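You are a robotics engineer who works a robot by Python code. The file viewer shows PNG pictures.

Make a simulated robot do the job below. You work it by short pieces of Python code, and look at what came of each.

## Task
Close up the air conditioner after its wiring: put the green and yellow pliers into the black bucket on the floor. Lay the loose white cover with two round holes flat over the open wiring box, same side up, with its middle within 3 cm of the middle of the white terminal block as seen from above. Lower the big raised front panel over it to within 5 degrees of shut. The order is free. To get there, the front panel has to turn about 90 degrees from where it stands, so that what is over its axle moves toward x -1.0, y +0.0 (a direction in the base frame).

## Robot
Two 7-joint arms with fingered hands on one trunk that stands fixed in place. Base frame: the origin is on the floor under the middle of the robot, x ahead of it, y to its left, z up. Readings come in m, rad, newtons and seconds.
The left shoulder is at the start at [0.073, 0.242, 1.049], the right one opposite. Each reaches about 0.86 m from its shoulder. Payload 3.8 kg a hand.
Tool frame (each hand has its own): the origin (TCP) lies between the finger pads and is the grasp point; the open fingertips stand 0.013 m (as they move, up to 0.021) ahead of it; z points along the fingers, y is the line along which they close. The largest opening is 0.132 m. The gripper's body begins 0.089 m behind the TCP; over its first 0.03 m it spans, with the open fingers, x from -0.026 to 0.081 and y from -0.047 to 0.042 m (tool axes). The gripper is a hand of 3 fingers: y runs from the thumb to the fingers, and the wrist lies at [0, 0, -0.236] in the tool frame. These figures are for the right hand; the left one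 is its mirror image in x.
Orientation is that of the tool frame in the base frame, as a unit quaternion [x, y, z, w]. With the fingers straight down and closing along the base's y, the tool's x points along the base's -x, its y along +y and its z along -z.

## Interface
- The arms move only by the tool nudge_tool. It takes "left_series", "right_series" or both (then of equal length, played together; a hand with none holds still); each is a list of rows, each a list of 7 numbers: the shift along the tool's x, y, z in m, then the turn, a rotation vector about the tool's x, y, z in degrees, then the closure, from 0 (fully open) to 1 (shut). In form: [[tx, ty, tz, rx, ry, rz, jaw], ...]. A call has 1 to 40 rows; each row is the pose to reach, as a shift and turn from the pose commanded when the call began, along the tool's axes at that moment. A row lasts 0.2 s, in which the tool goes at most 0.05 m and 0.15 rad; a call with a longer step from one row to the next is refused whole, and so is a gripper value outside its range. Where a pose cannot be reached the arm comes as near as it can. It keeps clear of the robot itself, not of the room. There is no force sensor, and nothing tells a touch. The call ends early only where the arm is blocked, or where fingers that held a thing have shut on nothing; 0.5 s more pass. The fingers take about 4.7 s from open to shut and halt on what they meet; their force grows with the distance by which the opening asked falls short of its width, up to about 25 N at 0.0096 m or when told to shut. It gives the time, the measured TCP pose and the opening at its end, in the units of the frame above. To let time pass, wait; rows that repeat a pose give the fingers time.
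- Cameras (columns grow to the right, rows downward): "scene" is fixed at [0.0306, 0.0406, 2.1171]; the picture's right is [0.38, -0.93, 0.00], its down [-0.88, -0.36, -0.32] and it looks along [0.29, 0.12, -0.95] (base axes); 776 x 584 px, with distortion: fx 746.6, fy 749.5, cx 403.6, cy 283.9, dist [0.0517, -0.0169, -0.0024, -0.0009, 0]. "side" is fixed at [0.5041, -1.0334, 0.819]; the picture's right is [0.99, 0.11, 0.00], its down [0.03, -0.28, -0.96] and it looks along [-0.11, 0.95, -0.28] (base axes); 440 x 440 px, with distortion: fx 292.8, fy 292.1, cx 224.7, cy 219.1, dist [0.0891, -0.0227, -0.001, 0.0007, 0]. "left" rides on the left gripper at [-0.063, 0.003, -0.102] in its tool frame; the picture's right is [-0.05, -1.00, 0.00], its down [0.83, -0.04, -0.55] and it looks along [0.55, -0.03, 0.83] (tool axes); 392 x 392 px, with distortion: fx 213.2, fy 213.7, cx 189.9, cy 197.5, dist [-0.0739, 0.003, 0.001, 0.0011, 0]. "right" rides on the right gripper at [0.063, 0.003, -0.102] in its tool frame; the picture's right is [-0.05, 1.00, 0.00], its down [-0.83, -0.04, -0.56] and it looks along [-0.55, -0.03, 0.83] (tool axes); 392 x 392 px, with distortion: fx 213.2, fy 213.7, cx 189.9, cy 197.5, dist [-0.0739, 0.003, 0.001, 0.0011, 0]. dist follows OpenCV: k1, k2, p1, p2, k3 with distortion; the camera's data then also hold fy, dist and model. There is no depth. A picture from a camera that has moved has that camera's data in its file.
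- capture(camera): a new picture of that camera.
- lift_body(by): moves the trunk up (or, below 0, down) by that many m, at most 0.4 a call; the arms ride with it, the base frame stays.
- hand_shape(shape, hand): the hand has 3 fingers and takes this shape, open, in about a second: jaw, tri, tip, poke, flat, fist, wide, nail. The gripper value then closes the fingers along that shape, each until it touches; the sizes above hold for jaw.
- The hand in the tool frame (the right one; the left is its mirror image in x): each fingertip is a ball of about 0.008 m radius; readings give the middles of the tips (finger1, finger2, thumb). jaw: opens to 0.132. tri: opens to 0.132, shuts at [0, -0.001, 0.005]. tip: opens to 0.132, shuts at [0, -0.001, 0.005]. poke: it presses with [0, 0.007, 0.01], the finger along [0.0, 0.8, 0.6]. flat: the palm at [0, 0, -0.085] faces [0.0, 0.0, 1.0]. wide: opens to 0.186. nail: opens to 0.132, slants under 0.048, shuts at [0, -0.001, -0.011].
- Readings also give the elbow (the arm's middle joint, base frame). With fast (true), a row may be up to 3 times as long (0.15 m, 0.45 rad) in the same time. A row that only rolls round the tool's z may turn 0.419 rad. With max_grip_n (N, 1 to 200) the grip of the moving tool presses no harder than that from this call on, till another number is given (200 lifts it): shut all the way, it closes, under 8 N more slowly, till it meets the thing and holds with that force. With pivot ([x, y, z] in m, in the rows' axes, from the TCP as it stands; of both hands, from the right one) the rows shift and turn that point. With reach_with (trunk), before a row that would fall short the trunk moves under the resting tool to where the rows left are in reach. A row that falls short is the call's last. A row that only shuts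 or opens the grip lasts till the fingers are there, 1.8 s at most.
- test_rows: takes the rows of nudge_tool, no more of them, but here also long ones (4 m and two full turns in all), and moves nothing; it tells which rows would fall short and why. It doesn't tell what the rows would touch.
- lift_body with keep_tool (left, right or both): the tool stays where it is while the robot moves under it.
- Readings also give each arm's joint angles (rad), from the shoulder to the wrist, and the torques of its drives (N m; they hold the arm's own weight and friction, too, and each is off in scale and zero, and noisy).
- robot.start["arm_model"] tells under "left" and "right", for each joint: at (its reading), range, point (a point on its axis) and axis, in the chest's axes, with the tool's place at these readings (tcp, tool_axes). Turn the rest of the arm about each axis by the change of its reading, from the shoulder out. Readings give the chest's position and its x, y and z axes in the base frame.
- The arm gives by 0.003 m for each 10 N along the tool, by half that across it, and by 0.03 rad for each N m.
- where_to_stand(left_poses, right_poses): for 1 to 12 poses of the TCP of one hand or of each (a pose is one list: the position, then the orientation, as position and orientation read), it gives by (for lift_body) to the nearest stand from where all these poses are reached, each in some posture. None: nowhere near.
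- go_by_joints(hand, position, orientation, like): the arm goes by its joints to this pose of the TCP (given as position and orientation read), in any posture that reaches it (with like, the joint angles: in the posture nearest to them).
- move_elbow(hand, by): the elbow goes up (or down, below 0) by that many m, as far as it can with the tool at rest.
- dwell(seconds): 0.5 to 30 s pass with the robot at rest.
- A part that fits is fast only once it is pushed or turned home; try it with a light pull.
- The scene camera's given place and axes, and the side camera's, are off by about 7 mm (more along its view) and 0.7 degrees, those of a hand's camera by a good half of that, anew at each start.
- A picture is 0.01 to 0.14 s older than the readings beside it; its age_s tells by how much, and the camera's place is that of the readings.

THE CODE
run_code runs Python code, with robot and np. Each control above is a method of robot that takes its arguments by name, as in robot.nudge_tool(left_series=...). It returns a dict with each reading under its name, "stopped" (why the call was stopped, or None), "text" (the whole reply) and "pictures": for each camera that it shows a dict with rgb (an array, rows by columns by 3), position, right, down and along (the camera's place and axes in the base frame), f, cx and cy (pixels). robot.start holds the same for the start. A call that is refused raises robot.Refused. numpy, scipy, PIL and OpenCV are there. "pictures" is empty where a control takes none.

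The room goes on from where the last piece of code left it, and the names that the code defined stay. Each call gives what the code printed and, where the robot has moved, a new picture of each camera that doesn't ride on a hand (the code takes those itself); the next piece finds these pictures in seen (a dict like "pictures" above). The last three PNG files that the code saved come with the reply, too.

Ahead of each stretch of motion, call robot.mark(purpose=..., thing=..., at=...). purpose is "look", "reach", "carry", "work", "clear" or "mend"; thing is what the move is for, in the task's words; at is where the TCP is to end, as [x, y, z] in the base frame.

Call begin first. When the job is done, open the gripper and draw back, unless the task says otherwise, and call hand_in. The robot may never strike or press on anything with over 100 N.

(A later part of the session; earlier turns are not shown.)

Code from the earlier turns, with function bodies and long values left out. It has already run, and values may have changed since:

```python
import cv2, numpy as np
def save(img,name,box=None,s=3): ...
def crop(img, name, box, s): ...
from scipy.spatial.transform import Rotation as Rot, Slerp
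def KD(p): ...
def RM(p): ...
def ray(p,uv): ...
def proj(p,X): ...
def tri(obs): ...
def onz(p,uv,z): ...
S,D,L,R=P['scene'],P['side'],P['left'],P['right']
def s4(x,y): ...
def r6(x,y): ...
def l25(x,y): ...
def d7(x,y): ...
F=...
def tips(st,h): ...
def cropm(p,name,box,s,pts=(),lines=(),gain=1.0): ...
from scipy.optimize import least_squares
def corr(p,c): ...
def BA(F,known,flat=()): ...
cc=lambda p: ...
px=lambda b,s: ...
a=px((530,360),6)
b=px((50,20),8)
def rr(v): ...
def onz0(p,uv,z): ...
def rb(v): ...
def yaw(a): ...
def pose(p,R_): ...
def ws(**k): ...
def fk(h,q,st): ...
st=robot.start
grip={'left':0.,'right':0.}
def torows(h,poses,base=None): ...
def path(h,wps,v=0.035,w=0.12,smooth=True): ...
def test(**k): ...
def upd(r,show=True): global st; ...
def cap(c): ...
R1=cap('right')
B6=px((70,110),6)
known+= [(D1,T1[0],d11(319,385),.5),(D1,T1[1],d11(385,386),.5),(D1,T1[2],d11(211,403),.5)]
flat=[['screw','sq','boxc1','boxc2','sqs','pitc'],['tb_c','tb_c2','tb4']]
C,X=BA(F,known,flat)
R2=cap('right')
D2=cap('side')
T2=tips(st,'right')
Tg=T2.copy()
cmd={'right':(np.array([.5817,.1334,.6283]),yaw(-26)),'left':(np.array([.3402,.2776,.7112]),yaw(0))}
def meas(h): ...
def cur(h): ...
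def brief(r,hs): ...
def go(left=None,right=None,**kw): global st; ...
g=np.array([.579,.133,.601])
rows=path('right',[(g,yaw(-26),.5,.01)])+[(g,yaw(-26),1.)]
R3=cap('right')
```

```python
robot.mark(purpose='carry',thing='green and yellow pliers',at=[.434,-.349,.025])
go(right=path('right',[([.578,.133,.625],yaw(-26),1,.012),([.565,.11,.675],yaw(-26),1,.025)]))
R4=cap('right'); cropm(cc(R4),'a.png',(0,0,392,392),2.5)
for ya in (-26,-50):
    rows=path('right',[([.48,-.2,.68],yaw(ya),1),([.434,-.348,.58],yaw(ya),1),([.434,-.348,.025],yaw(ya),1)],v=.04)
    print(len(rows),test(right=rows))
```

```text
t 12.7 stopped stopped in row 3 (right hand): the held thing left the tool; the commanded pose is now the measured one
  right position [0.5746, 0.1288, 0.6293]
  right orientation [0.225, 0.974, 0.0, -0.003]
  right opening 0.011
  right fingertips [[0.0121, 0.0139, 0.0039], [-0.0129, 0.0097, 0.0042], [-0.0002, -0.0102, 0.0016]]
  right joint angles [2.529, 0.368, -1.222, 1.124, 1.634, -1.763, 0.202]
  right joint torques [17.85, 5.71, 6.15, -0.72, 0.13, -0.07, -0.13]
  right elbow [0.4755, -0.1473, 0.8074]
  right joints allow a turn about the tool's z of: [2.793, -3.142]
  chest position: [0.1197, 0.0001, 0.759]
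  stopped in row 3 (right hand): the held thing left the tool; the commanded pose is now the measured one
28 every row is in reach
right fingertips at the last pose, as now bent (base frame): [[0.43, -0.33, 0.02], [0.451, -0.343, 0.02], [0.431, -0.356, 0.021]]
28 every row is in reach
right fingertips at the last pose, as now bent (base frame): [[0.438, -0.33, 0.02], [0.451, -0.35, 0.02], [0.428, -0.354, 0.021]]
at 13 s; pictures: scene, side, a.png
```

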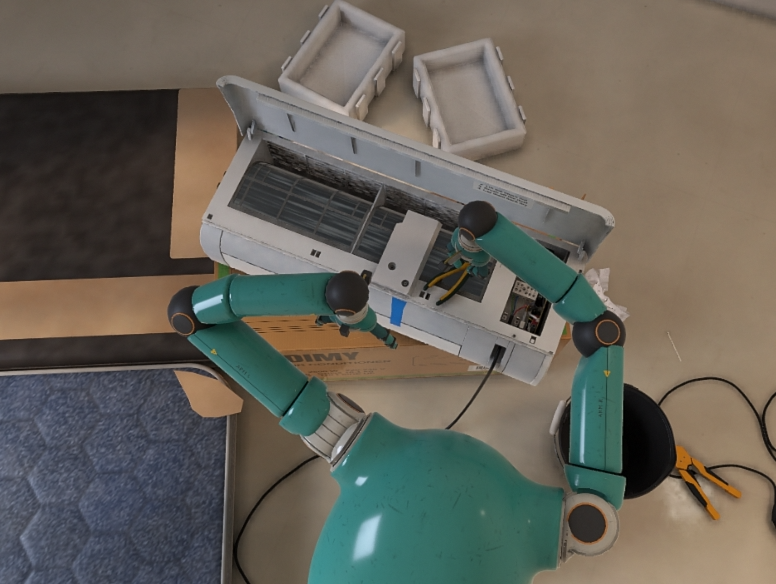

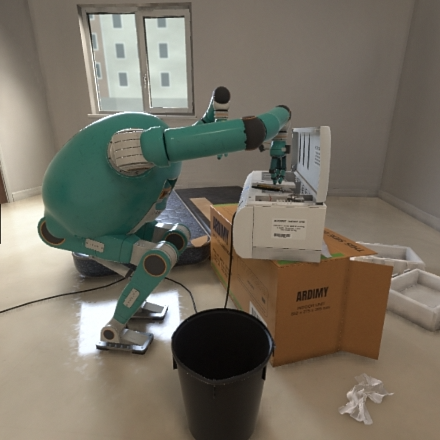

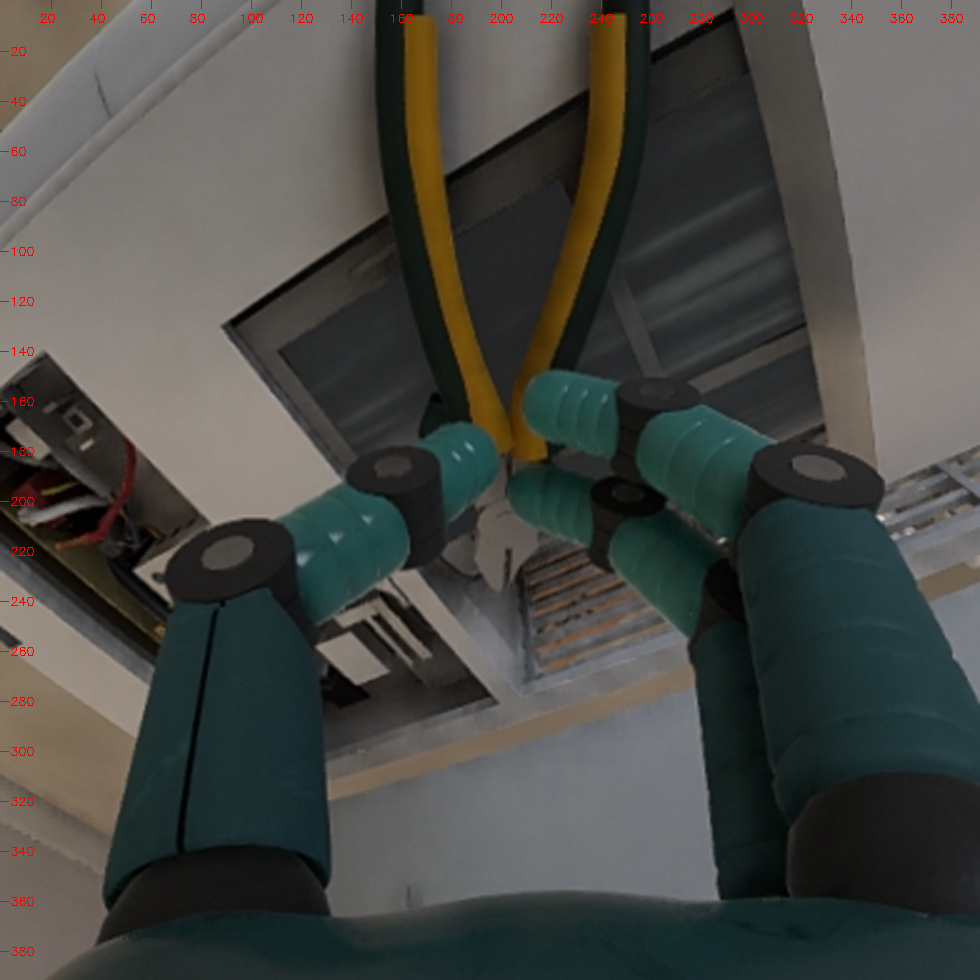

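```python
S4=cap('scene');D4=cap('side')
p3=px((0,0),3);p25=px((0,0),2.5)
F['pitc']+=[(R2,p3(219,378)),(R3,p25(155,361)),(R4,p25(221,324))]
F['b5']+=[(R2,p3(578,845)),(R3,p25(488,763)),(R4,p25(499,703))]
F['y1'].append((R2,p3(446,76)));F['y2'].append((R2,p3(671,58)));F['neck'].append((R2,p3(591,580)));F['cross'].append((R2,p3(768,470)))
F['boxc1']+=[(R2,p3(10,409)),(R4,p25(46,351))]
F['fcorner']=[(R1,B6(743,68)),(R2,p3(288,407)),(R3,p25(225,391)),(R4,p25(278,348))]
F['wh']+=[(R2,p3(397,787)),(R3,p25(328,717))]
F['cov_low_pit']+=[(R4,p25(734,8))]
C,X=BA(F,known,flat)
for k in C: print(k,C[k].round(4))
for k in X: print(k,X[k])
R4c=cc(R4)
for n,u,z in [('y1',(419,17),.601),('y2',(609,15),.601),('neck',(512,456),.601)]: print(n,onz(R4c,p25(*u),z))
cropm(cc(R4),'a.png',(130,0,290,250),5,gain=1.6)
cropm(cc(D4),'b.png',(240,160,320,210),13)
cropm(cc(S4),'c.png',(400,225,510,320),9)
```

```text
cost 39.664991358937144
scene [-0.0017 -0.0035 -0.0041 -0.0056 -0.0044 -0.0003]
side [ 0.0025  0.0005  0.002  -0.0072  0.0015 -0.0026]
left [ 0.0003  0.0056  0.0058 -0.0073 -0.0006  0.0033]
right [-0.0109  0.0046 -0.0031  0.0056  0.008   0.0015]
hole1 [0.4945 0.2369 0.6019]
hole2 [0.5203 0.2787 0.6004]
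screw [ 0.4775 -0.019   0.5918]
sq [ 0.4845 -0.0578  0.5914]
boxc1 [0.4969 0.0206 0.5905]
boxc2 [ 0.498  -0.0691  0.5914]
h1end [0.4894 0.1482 0.5977]
h2end [0.5095 0.187  0.5965]
tip [0.6443 0.0947 0.6025]
cov_far_r [0.6552 0.2234 0.6011]
cov_near_r [0.4721 0.2227 0.6035]
tb_c [ 0.5715 -0.0336  0.5826]
tb_c2 [0.571  0.0159 0.5827]
sqs [0.4895 0.1887 0.5908]
pitc [0.5191 0.0717 0.5913]
tb4 [ 0.6008 -0.034   0.5827]
b6 [ 0.7022 -0.0677  0.589 ]
b5 [0.7022 0.062  0.59  ]
wh [0.6528 0.0171 0.5836]
neck [0.5995 0.1217 0.6025]
y1 [0.5001 0.1464 0.5993]
y2 [0.5163 0.1808 0.6003]
cross [0.602  0.1706 0.5856]
notch [0.6233 0.2954 0.6006]
cov_far_l [0.6572 0.2953 0.5988]
cov_low_pit [0.5179 0.214  0.5923]
cov_low_far [0.6577 0.2149 0.5869]
hinge [ 0.6928 -0.0885  0.6257]
fcorner [0.5325 0.0792 0.5874]
y1 [0.4904 0.1538 0.601 ]
y2 [0.508  0.1871 0.601 ]
neck [0.5881 0.1249 0.601 ]
at 13 s; pictures: a.png, b.png, c.png
```

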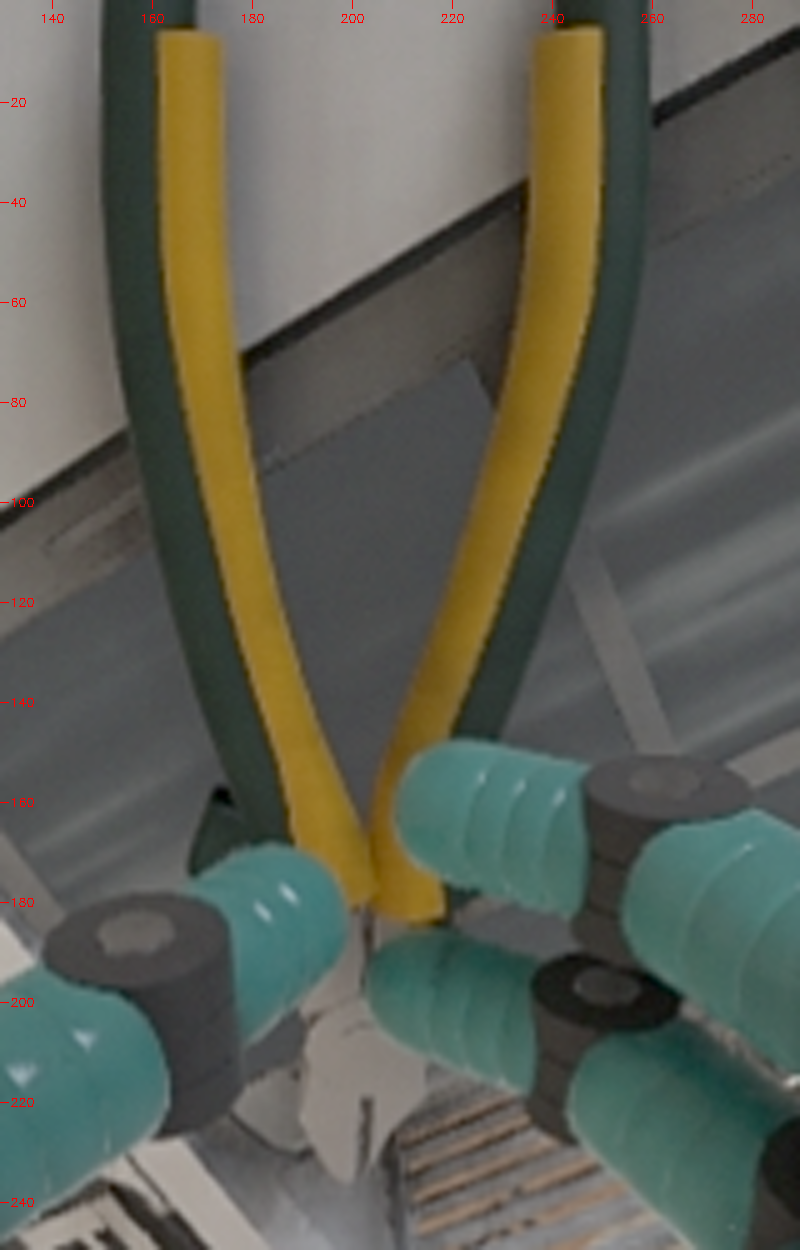

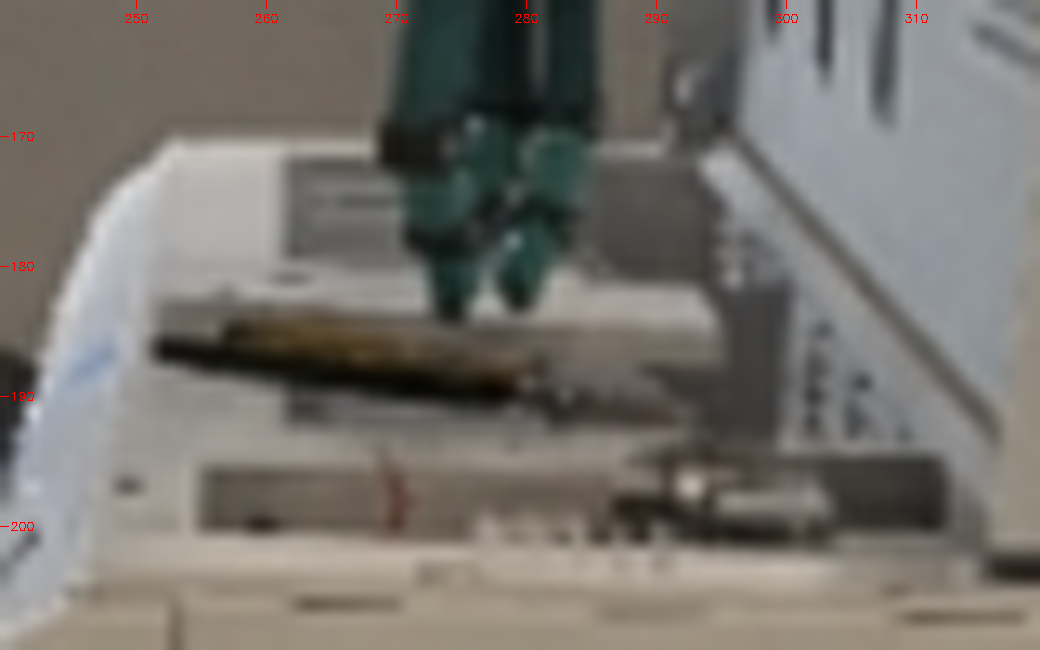

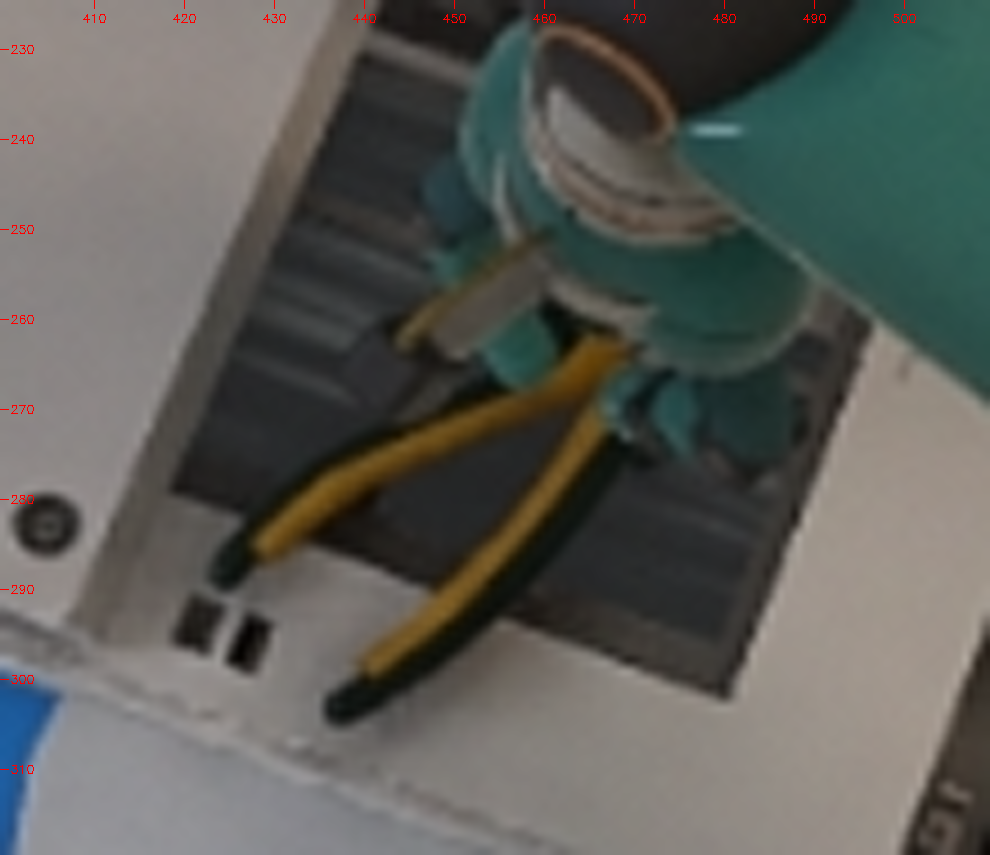

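```python
def ony(p,uv,y):
    o,d=ray(p,uv); return (o+d*(y-o[1])/d[1]).round(4)
d13=px((240,160),13); q5=px((130,0),5)
for u in [(245,800),(205,700),(150,500),(130,200)]: print(onz(R4c,q5(*u),.593))
print(ony(cc(D4),d13(450,388),.122),ony(cc(D4),d13(300,368),.134),ony(cc(D4),d13(170,349),.155))
robot.mark(purpose='mend',thing='green and yellow pliers',at=[.572,.133,.59])
st=robot.hand_shape(shape='nail',hand='right'); grip['right']=0; brief(st,['right'])
g=np.array([.571,.1335,.622])
go(right=[(g,yaw(-27),0.1),(g,yaw(-27),.6)])
R5=cap('right'); T5=tips(st,'right'); Tg=T5.copy(); Tg[:,2]=.592; print(T5)
cropm(cc(R5),'a.png',(0,0,392,392),3,np.vstack([T5,Tg]),gain=1.4)
```

```text
[0.5671 0.1154 0.593 ]
[0.5519 0.118  0.593 ]
[0.5267 0.1253 0.593 ]
[0.4988 0.1404 0.593 ]
[0.5698 0.122  0.5941] [0.525 0.134 0.597] [0.4848 0.155  0.5981]
t 13.8 stopped None
  right position [0.5748, 0.1288, 0.6296]
  right orientation [0.225, 0.974, 0.0, -0.003]
  right opening 0.122
  right fingertips [[0.0121, 0.0689, 0.0071], [-0.0117, 0.0707, 0.0059], [0.0004, -0.0716, 0.0052]]
  right joint angles [2.529, 0.368, -1.222, 1.122, 1.634, -1.765, 0.202]
  right joint torques [17.34, 4.42, 5.47, -0.4, 0.03, 0.05, -0.08]
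  right elbow [0.4755, -0.1473, 0.8074]
  chest position: [0.1196, 0.0001, 0.759]
t 16.1 stopped None
  right position [0.5725, 0.1346, 0.6217]
  right orientation [0.233, 0.972, 0.003, 0.001]
  right opening 0.053
  right fingertips [[0.0123, 0.0335, -0.0076], [-0.012, 0.0338, -0.0086], [0.0, -0.036, -0.008]]
  right joint angles [2.517, 0.361, -1.227, 1.143, 1.621, -1.747, 0.239]
  right joint torques [17.36, 4.26, 5.87, -0.62, 0.03, 0.06, -0.06]
  right elbow [0.4725, -0.1442, 0.8015]
  right joints allow a turn about the tool's z of: [2.793, -3.142]
  chest position: [0.1196, 0.0001, 0.759]
[[0.57669896 0.16999437 0.6295043 ]
 [0.5984907  0.15923941 0.63051945]
 [0.55615222 0.10247008 0.6294729 ]]
at 16 s; pictures: scene, side, a.png
```

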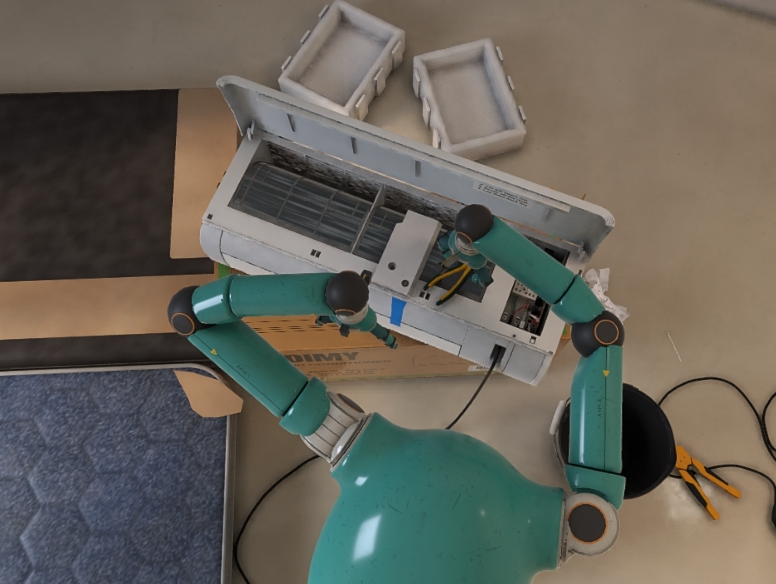

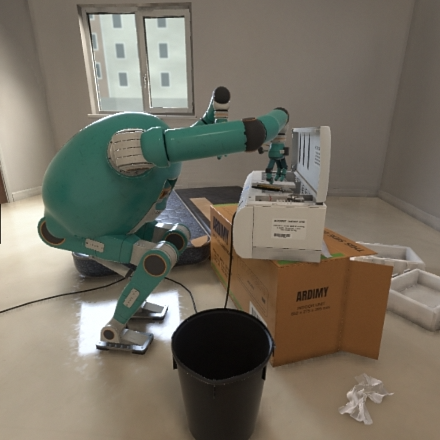

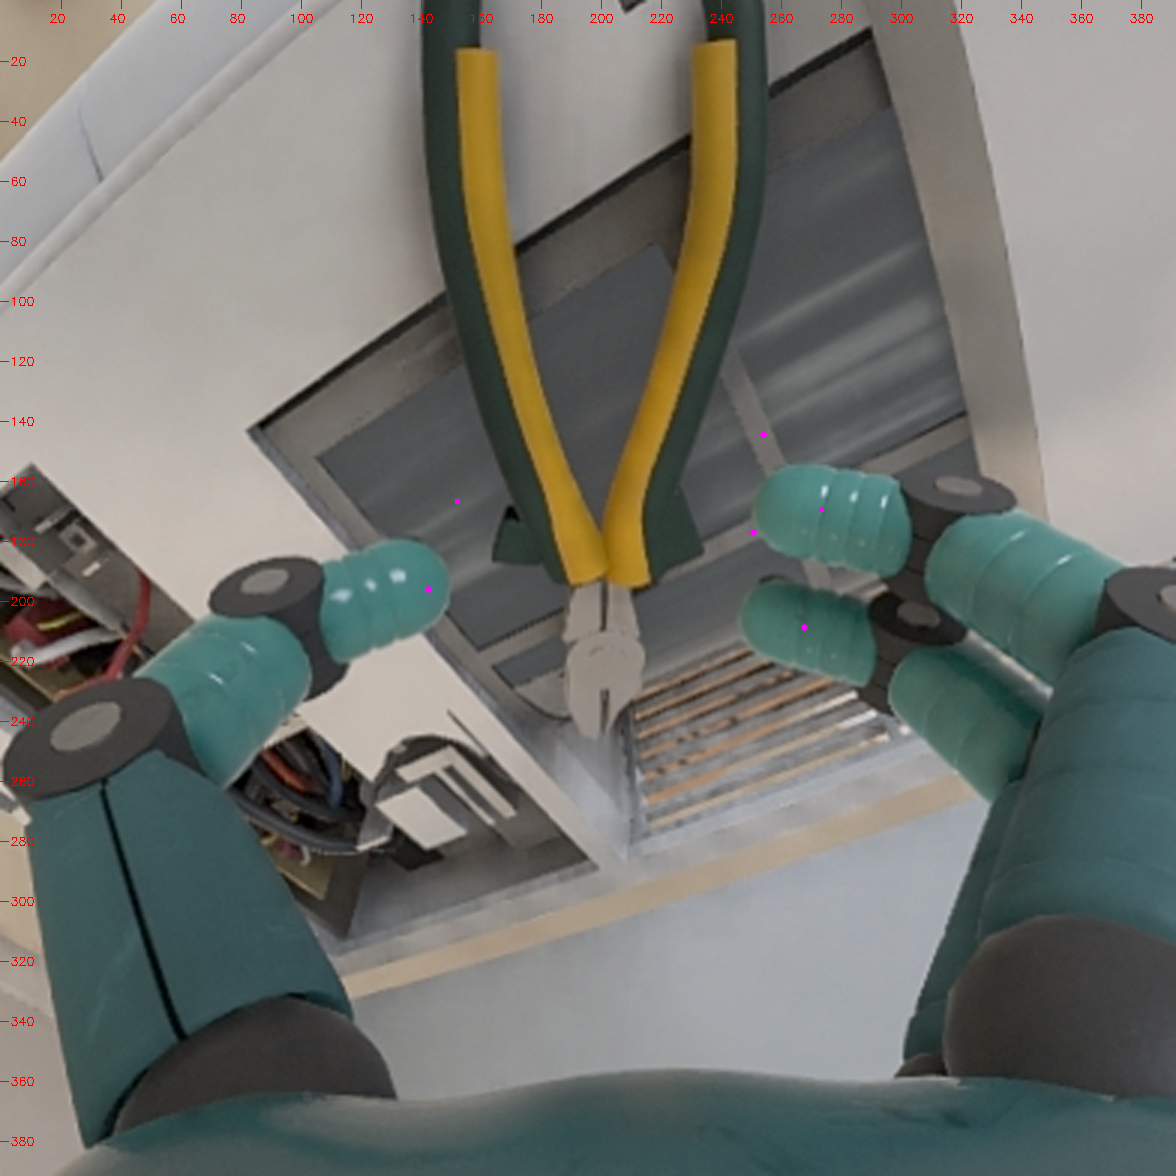

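```python
g=np.array([.571,.1335,.583])
go(right=path('right',[([.571,.1335,.595],yaw(-27),.6,.012),(g,yaw(-27),.635,.004)]))
R6=cap('right'); T6=tips(st,'right'); print(T6)
cropm(cc(R6),'a.png',(60,60,340,300),4,gain=1.4)
cropm(cc(cap('side')),'b.png',(240,160,320,210),13,T6)
```

```text
t 17.8 stopped None
  right position [0.5724, 0.1349, 0.5839]
  right orientation [0.233, 0.972, 0.004, 0.002]
  right opening 0.0408
  right fingertips [[0.0118, 0.0296, -0.0108], [-0.0119, 0.0299, -0.011], [0.0002, -0.0292, -0.0113]]
  right joint angles [2.452, 0.36, -1.248, 1.18, 1.574, -1.696, 0.257]
  right joint torques [16.04, 4.14, 5.42, 0.2, 0.11, -0.21, -0.08]
  right elbow [0.4778, -0.1505, 0.7814]
  right joints allow a turn about the tool's z of: [2.618, -3.142]
  chest position: [0.1196, 0.0001, 0.759]
[[0.57523938 0.16655812 0.59493365]
 [0.5964984  0.15607905 0.59518427]
 [0.55891894 0.10888756 0.59494464]]
at 18 s; pictures: scene, side, a.png, b.png
```

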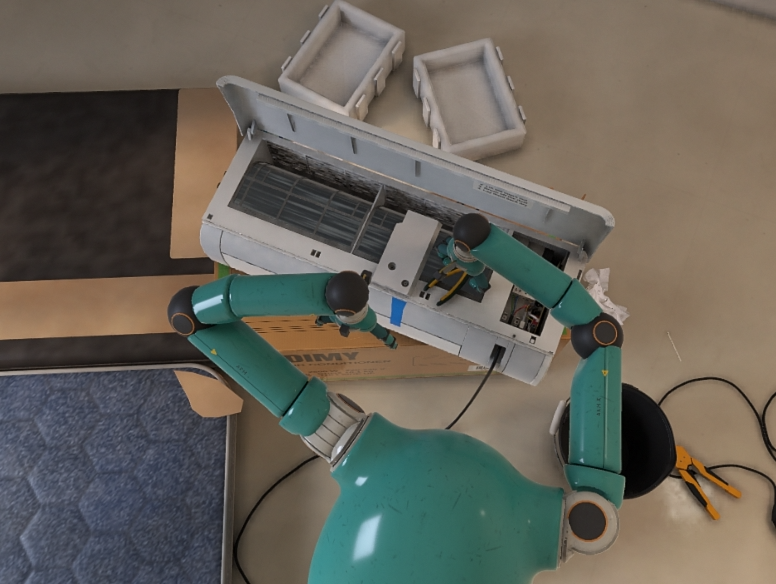

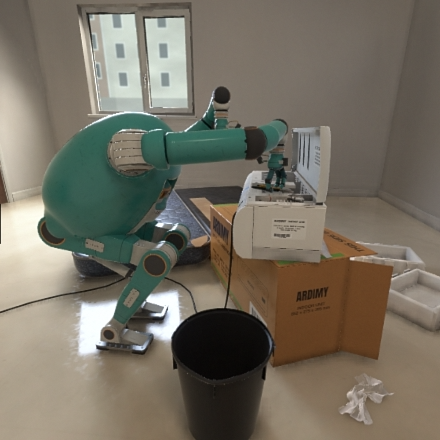

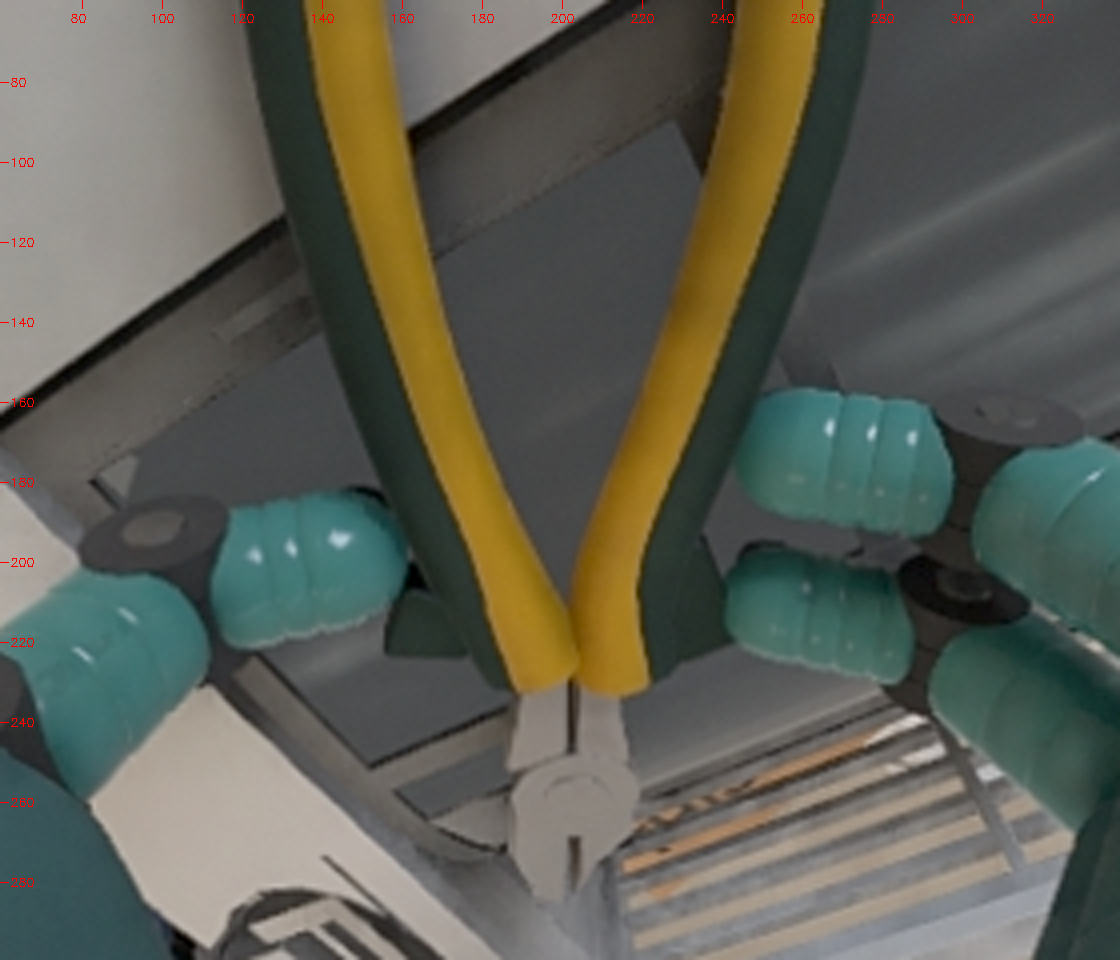

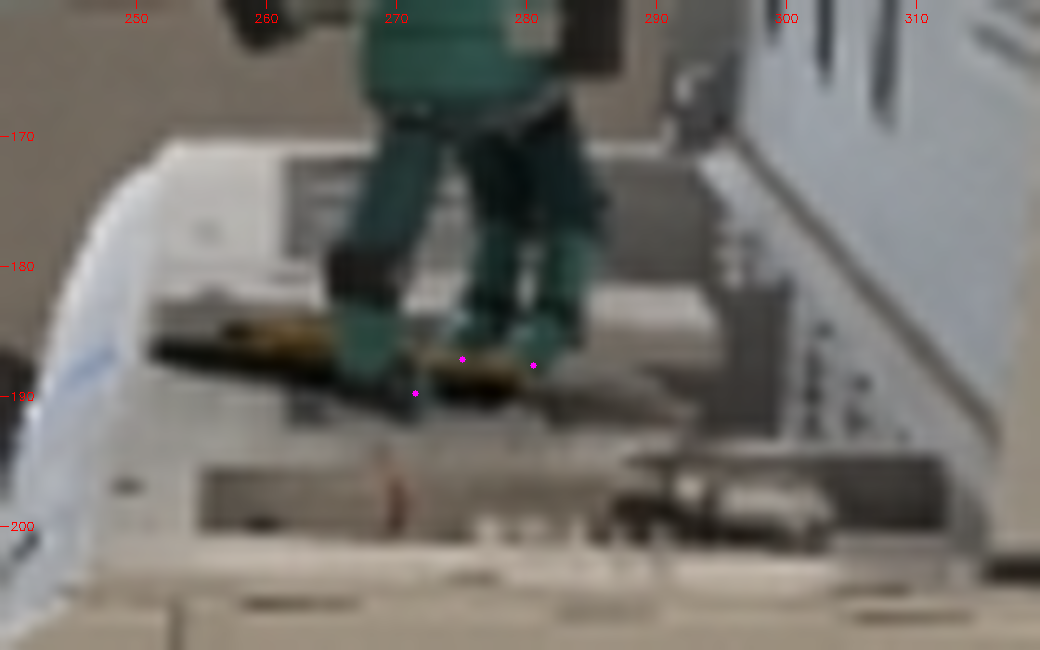

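```python
g=np.array([.571,.1335,.5825])
go(right=[(g,yaw(-27),.635),(g,yaw(-27),1.)],max_grip_n=12)
R7=cap('right')
go(right=path('right',[([.571,.1335,.622],yaw(-27),1,.008)]))
R8=cap('right')
cropm(cc(R7),'a.png',(60,60,340,300),3,gain=1.4)
cropm(cc(R8),'b.png',(60,60,340,300),3,gain=1.4)
cropm(cc(cap('side')),'c.png',(240,150,320,210),12)
```

```text
t 19.8 stopped None
  right position [0.5715, 0.1333, 0.583]
  right orientation [0.233, 0.972, 0.003, 0.001]
  right opening 0.036
  right fingertips [[0.0117, 0.0264, -0.0109], [-0.0126, 0.0242, -0.011], [-0.0005, -0.0259, -0.0129]]
  right joint angles [2.45, 0.36, -1.248, 1.182, 1.574, -1.698, 0.257]
  right joint torques [16.43, 3.95, 5.88, 0.81, 0.09, 0.12, -0.05]
  right elbow [0.48, -0.1495, 0.7816]
  right joints allow a turn about the tool's z of: [2.618, -3.142]
  chest position: [0.1196, 0.0001, 0.759]
t 21.2 stopped None
  right position [0.5712, 0.1357, 0.6231]
  right orientation [0.233, 0.972, 0.003, 0.001]
  right opening 0.0347
  right fingertips [[0.0117, 0.0264, -0.0109], [-0.0126, 0.0242, -0.011], [0.0006, -0.0257, -0.0121]]
  right joint angles [2.51, 0.353, -1.206, 1.136, 1.602, -1.761, 0.237]
  right joint torques [17.94, 4.42, 6.34, 0.07, 0.01, 0.05, -0.02]
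  right elbow [0.4756, -0.1449, 0.8002]
  right joints allow a turn about the tool's z of: [2.793, -3.142]
  chest position: [0.1197, 0.0001, 0.759]
at 21 s; pictures: scene, side, a.png, b.png, c.png
```

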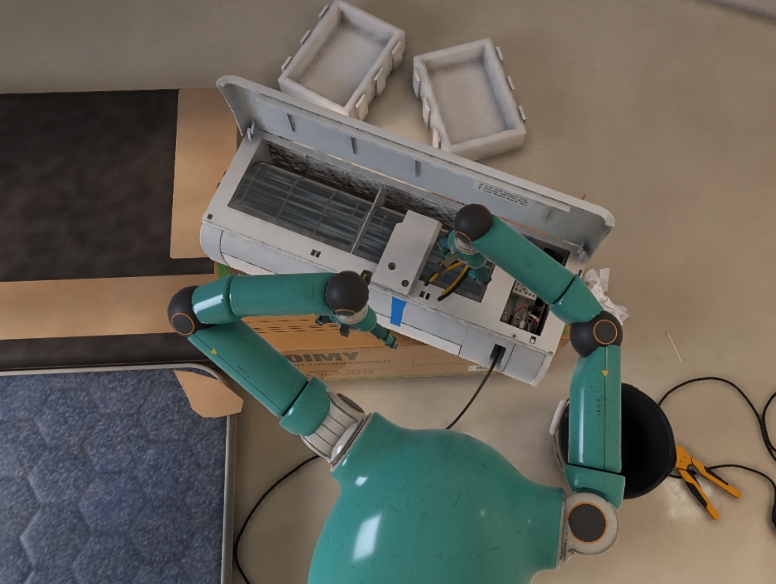

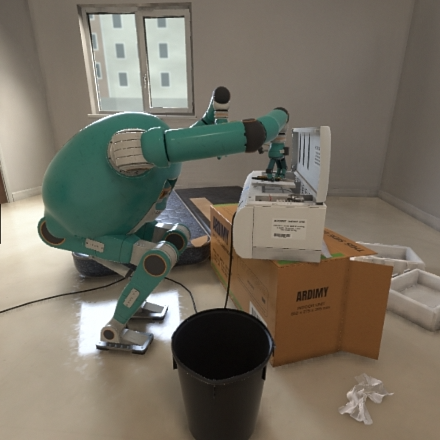

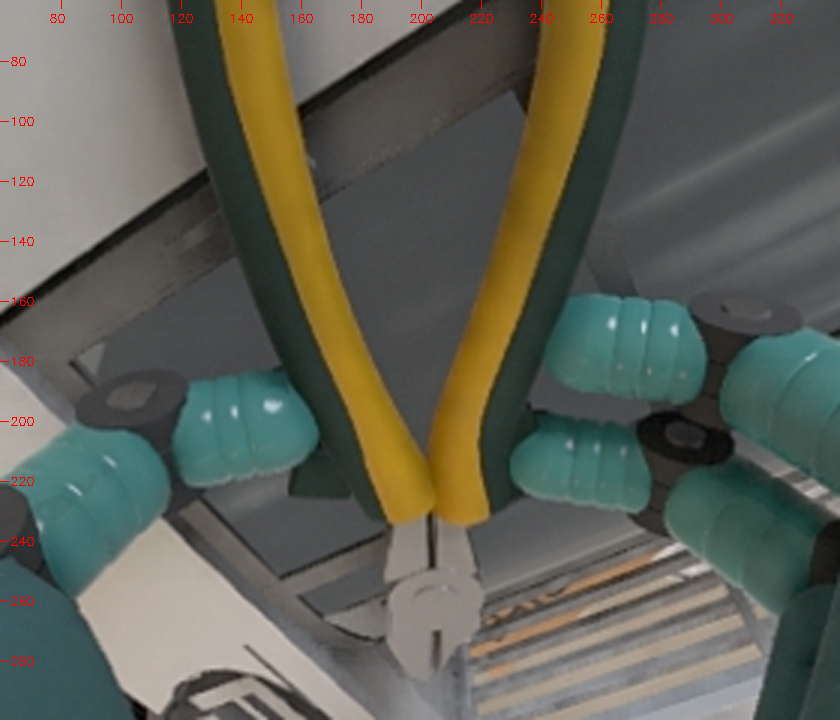

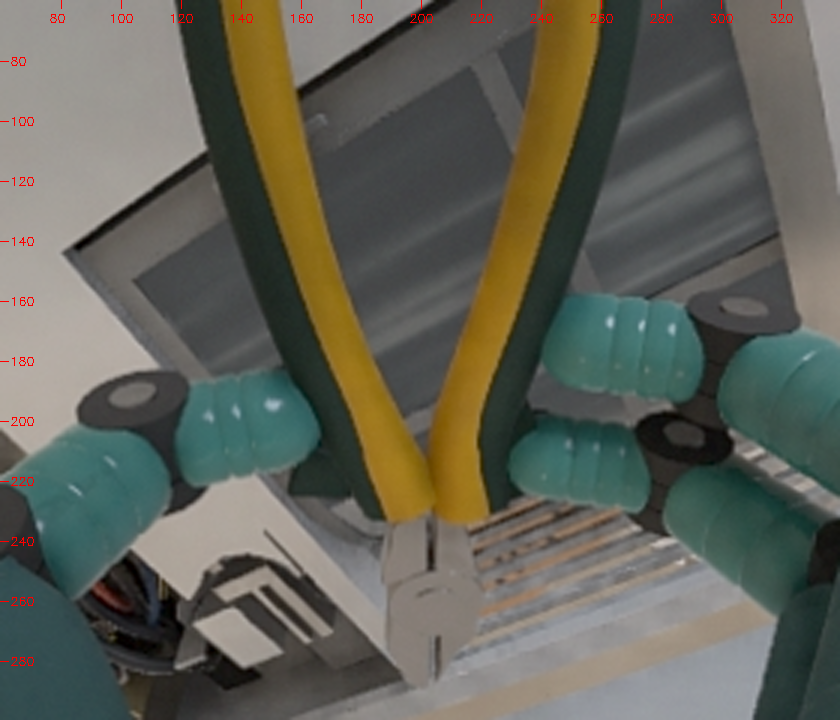

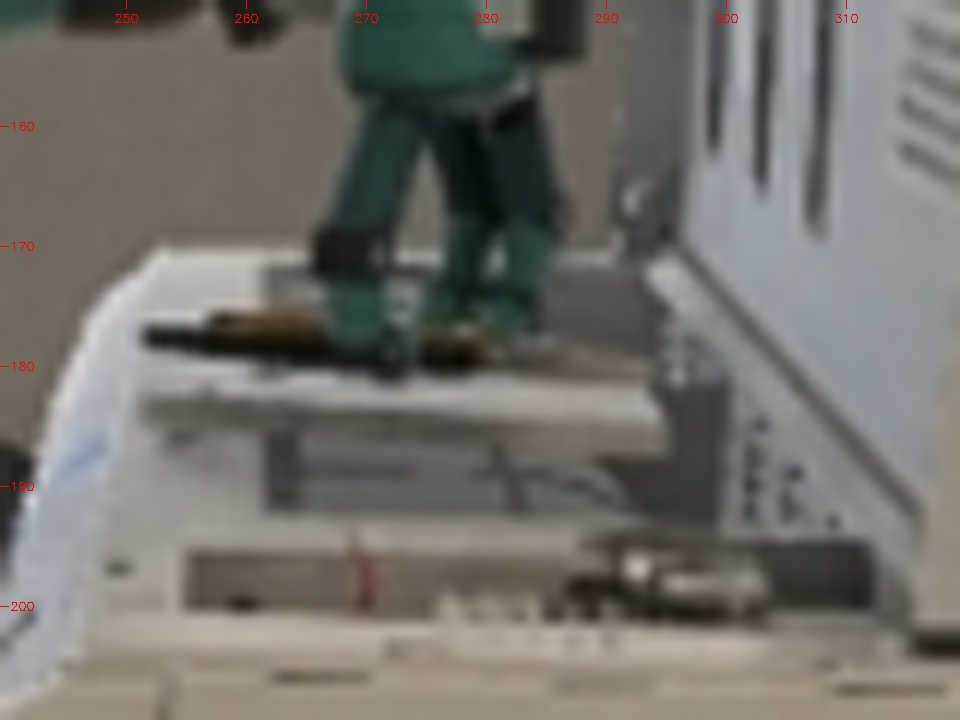

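```python
robot.mark(purpose='carry',thing='green and yellow pliers',at=[.432,-.349,.015])
rows=path('right',[([.555,.115,.645],yaw(-27),1,.02),([.49,.03,.66],yaw(-27),1),([.435,-.2,.645],yaw(-27),1),([.432,-.33,.52],yaw(-27),1),([.432,-.349,.40],yaw(-27),1),([.432,-.349,.25],yaw(-27),1,.03)],v=.036)
print(len(rows),test(right=rows))
go(right=rows)
R9=cap('right')
th=np.linspace(0,2*np.pi,50)
circ=lambda c,r,z:np.c_[c[0]+r*np.cos(th),c[1]+r*np.sin(th),z+0*th]
cropm(cc(R9),'a.png',(0,0,392,392),3,lines=[circ((.426,-.348),.1,.01)],gain=2)
```

```text
25 every row is in reach
right fingertips at the last pose, as now bent (base frame): [[0.435, -0.319, 0.261], [0.454, -0.333, 0.261], [0.421, -0.371, 0.262]]
t 26.6 stopped None
  right position [0.4355, -0.3493, 0.2492]
  right orientation [0.233, 0.973, 0.001, -0.001]
  right opening 0.0342
  right fingertips [[0.0117, 0.0264, -0.0109], [-0.0126, 0.0242, -0.011], [0.0006, -0.0257, -0.0121]]
  right joint angles [1.454, 1.525, -1.457, 1.97, 1.068, -0.848, -0.054]
  right joint torques [7.29, 12.56, 5.06, 2.77, -0.05, -0.02, -0.07]
  right elbow [0.3064, -0.5221, 0.6932]
  right joints allow a turn about the tool's z of: [3.142, -3.316]
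  chest position: [0.1196, 0.0001, 0.7592]
at 27 s; pictures: scene, side, a.png
```

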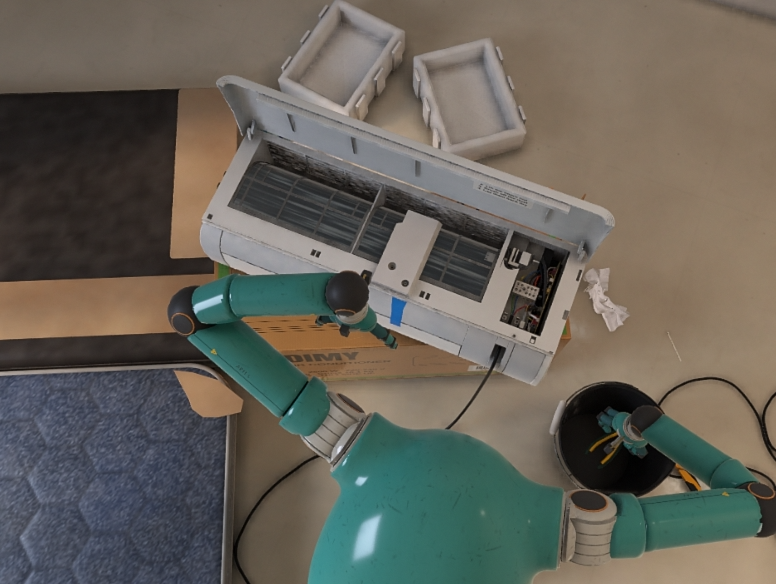

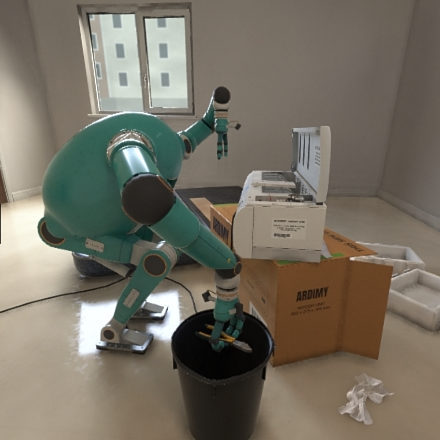

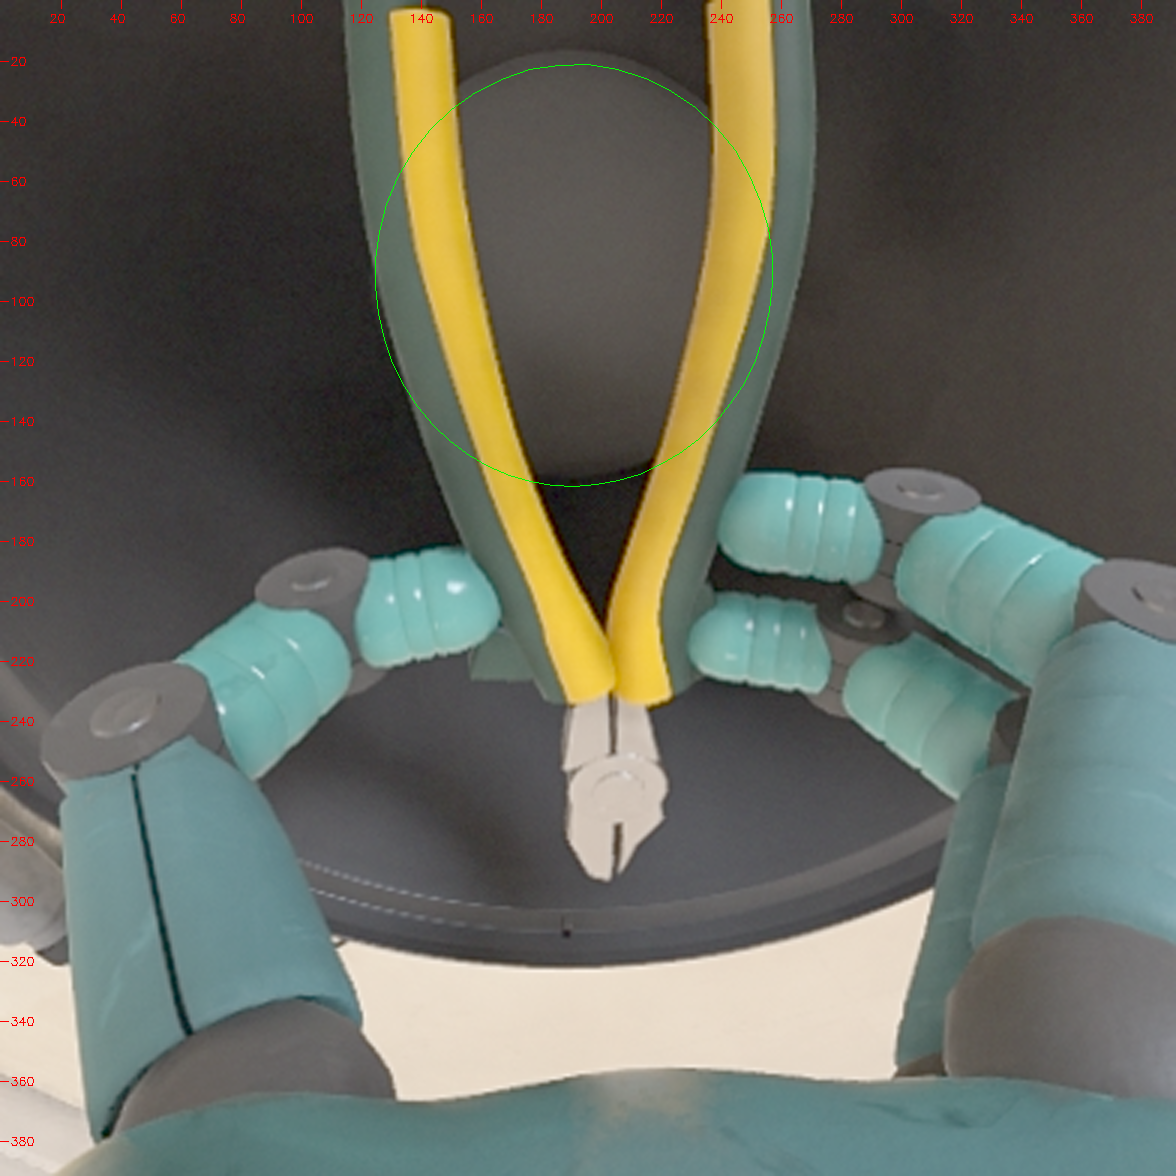

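```python
bot=[(cc(S),a(*u)) for u in [(350,322),(500,380),(595,550),(540,710),(420,770)]]+[(cc(R),b(*u)) for u in [(560,260),(450,320),(415,440),(490,590),(620,642)]]+[(cc(R9),p3(*u)) for u in [(575,49),(460,88),(700,102),(570,473),(645,463)]]
o=least_squares(lambda v:[np.linalg.norm(onz0(p,u,v[3])[:2]-v[:2])-v[2] for p,u in bot],[.42,-.34,.1,.01]);print(o.x,np.abs(o.fun).max())
rows=path('right',[([.428,-.347,.06],yaw(-27),1,.035),([.428,-.347,.025],yaw(-27),1,.015),([.428,-.347,.012],yaw(-27),1,.006)])
t=test(right=rows);print(t)
if t.startswith('every'): go(right=rows)
R10=cap('right');cropm(cc(R10),'a.png',(0,0,392,392),2.5,lines=[circ(o.x[:2],o.x[2],o.x[3])],gain=2)
```

```text
[ 0.42256603 -0.34807422  0.10311957 -0.0029885 ] 0.003129190188705
every row is in reach
right fingertips at the last pose, as now bent (base frame): [[0.431, -0.317, 0.023], [0.451, -0.331, 0.023], [0.418, -0.369, 0.024]]
t 29.0 stopped None
  right position [0.4291, -0.3472, 0.0112]
  right orientation [0.233, 0.972, 0.002, 0.0]
  right opening 0.0333
  right fingertips [[0.0123, 0.0261, -0.0111], [-0.0132, 0.0224, -0.0118], [0.0006, -0.0257, -0.0121]]
  right joint angles [1.279, 0.887, -1.581, 0.997, 1.203, -0.459, -0.367]
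  right joint torques [8.42, 10.94, 1.96, 0.46, -0.02, 0.01, -0.09]
  right elbow [0.3199, -0.4095, 0.5181]
  right joints allow a turn about the tool's z of: [5.411, -2.793]
  chest position: [0.1196, 0.0001, 0.7592]
at 29 s; pictures: scene, side, a.png
```

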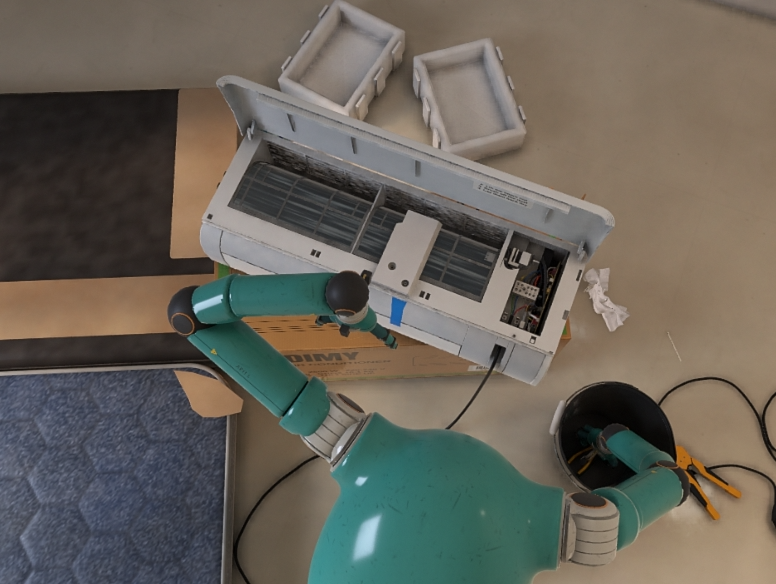

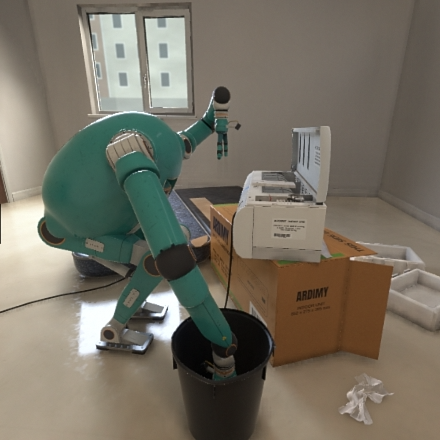

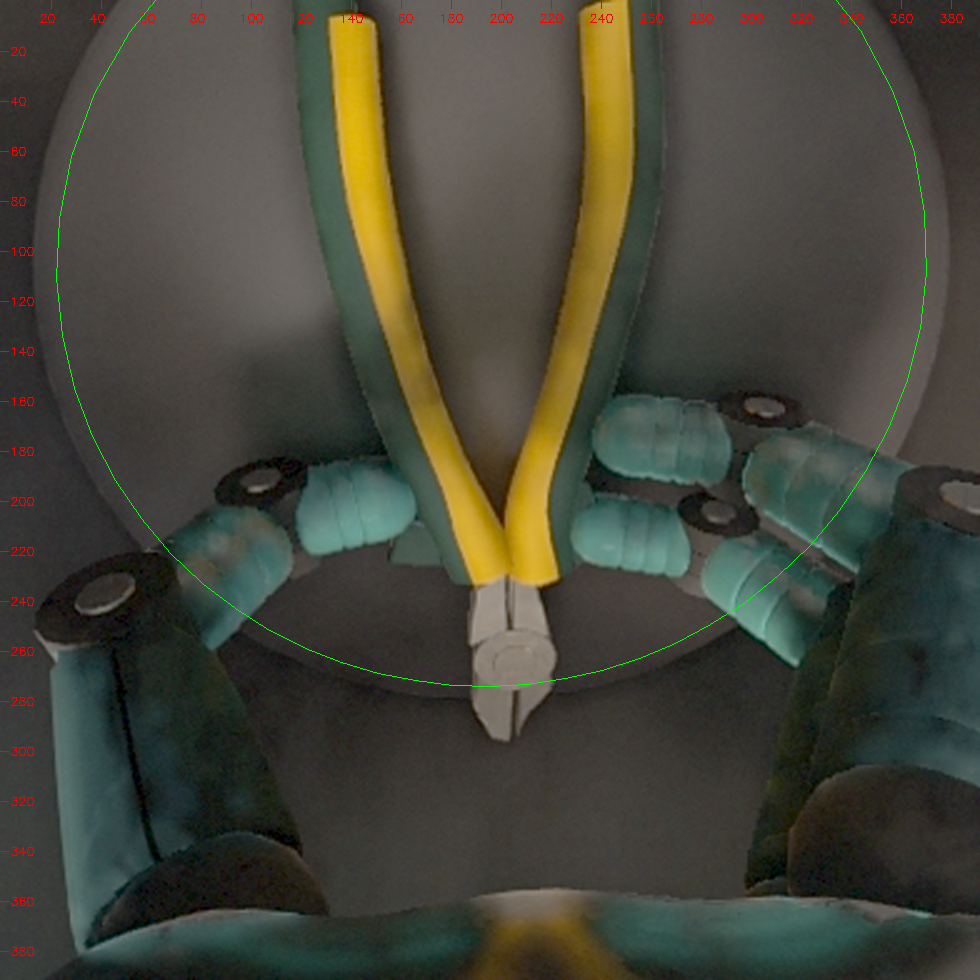

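```python
g=np.array([.428,-.347,.008])
go(right=[(g,yaw(-27),1.),(g,yaw(-27),.57)])
R11=cap('right');cropm(cc(R11),'a.png',(0,0,392,392),2,gain=2)
S5=cap('scene');D5=cap('side')
cropm(cc(S5),'b.png',(360,195,470,320),9)
cropm(cc(S5),'c.png',(480,215,620,360),8,gain=1.3)
print(test(left=path('left',[([.50,.262,.70],yaw(0),.05),([.565,.261,.66],yaw(0),.1),([.565,.261,.598],yaw(0),.1),([.565,.261,.63],yaw(0),.3),([.585,-.02,.63],yaw(0),.3),([.585,-.02,.6],yaw(0),.3)])))
```

```text
t 30.4 stopped None
  right position [0.4292, -0.3467, 0.0086]
  right orientation [0.233, 0.972, 0.001, 0.0]
  right opening 0.0558
  right fingertips [[0.0118, 0.0363, -0.005], [-0.0127, 0.0358, -0.0056], [-0.0004, -0.0372, -0.0069]]
  right joint angles [1.278, 0.874, -1.58, 0.972, 1.222, -0.457, -0.389]
  right joint torques [6.73, 9.45, 1.62, -0.86, 0.05, 0.05, -0.1]
  right elbow [0.319, -0.4077, 0.5185]
  right joints allow a turn about the tool's z of: [5.411, -2.967]
  chest position: [0.1195, 0.0001, 0.7592]
left hand would fall short: row 13, 14, 15, 16, 17, 18, 19 (row 13: joint 2 at its end (1 is at the shoulder); short by 0.012 m and 0.0 rad; another posture of the arm reaches the last pose; with reach_with the robot looks for a place from which the rows are in reach)
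left fingertips at the last pose, as now bent (base frame): [[0.598, 0.054, 0.596], [0.574, 0.054, 0.596], [0.586, -0.095, 0.597]]
at 30 s; pictures: scene, side, a.png, b.png, c.png
```

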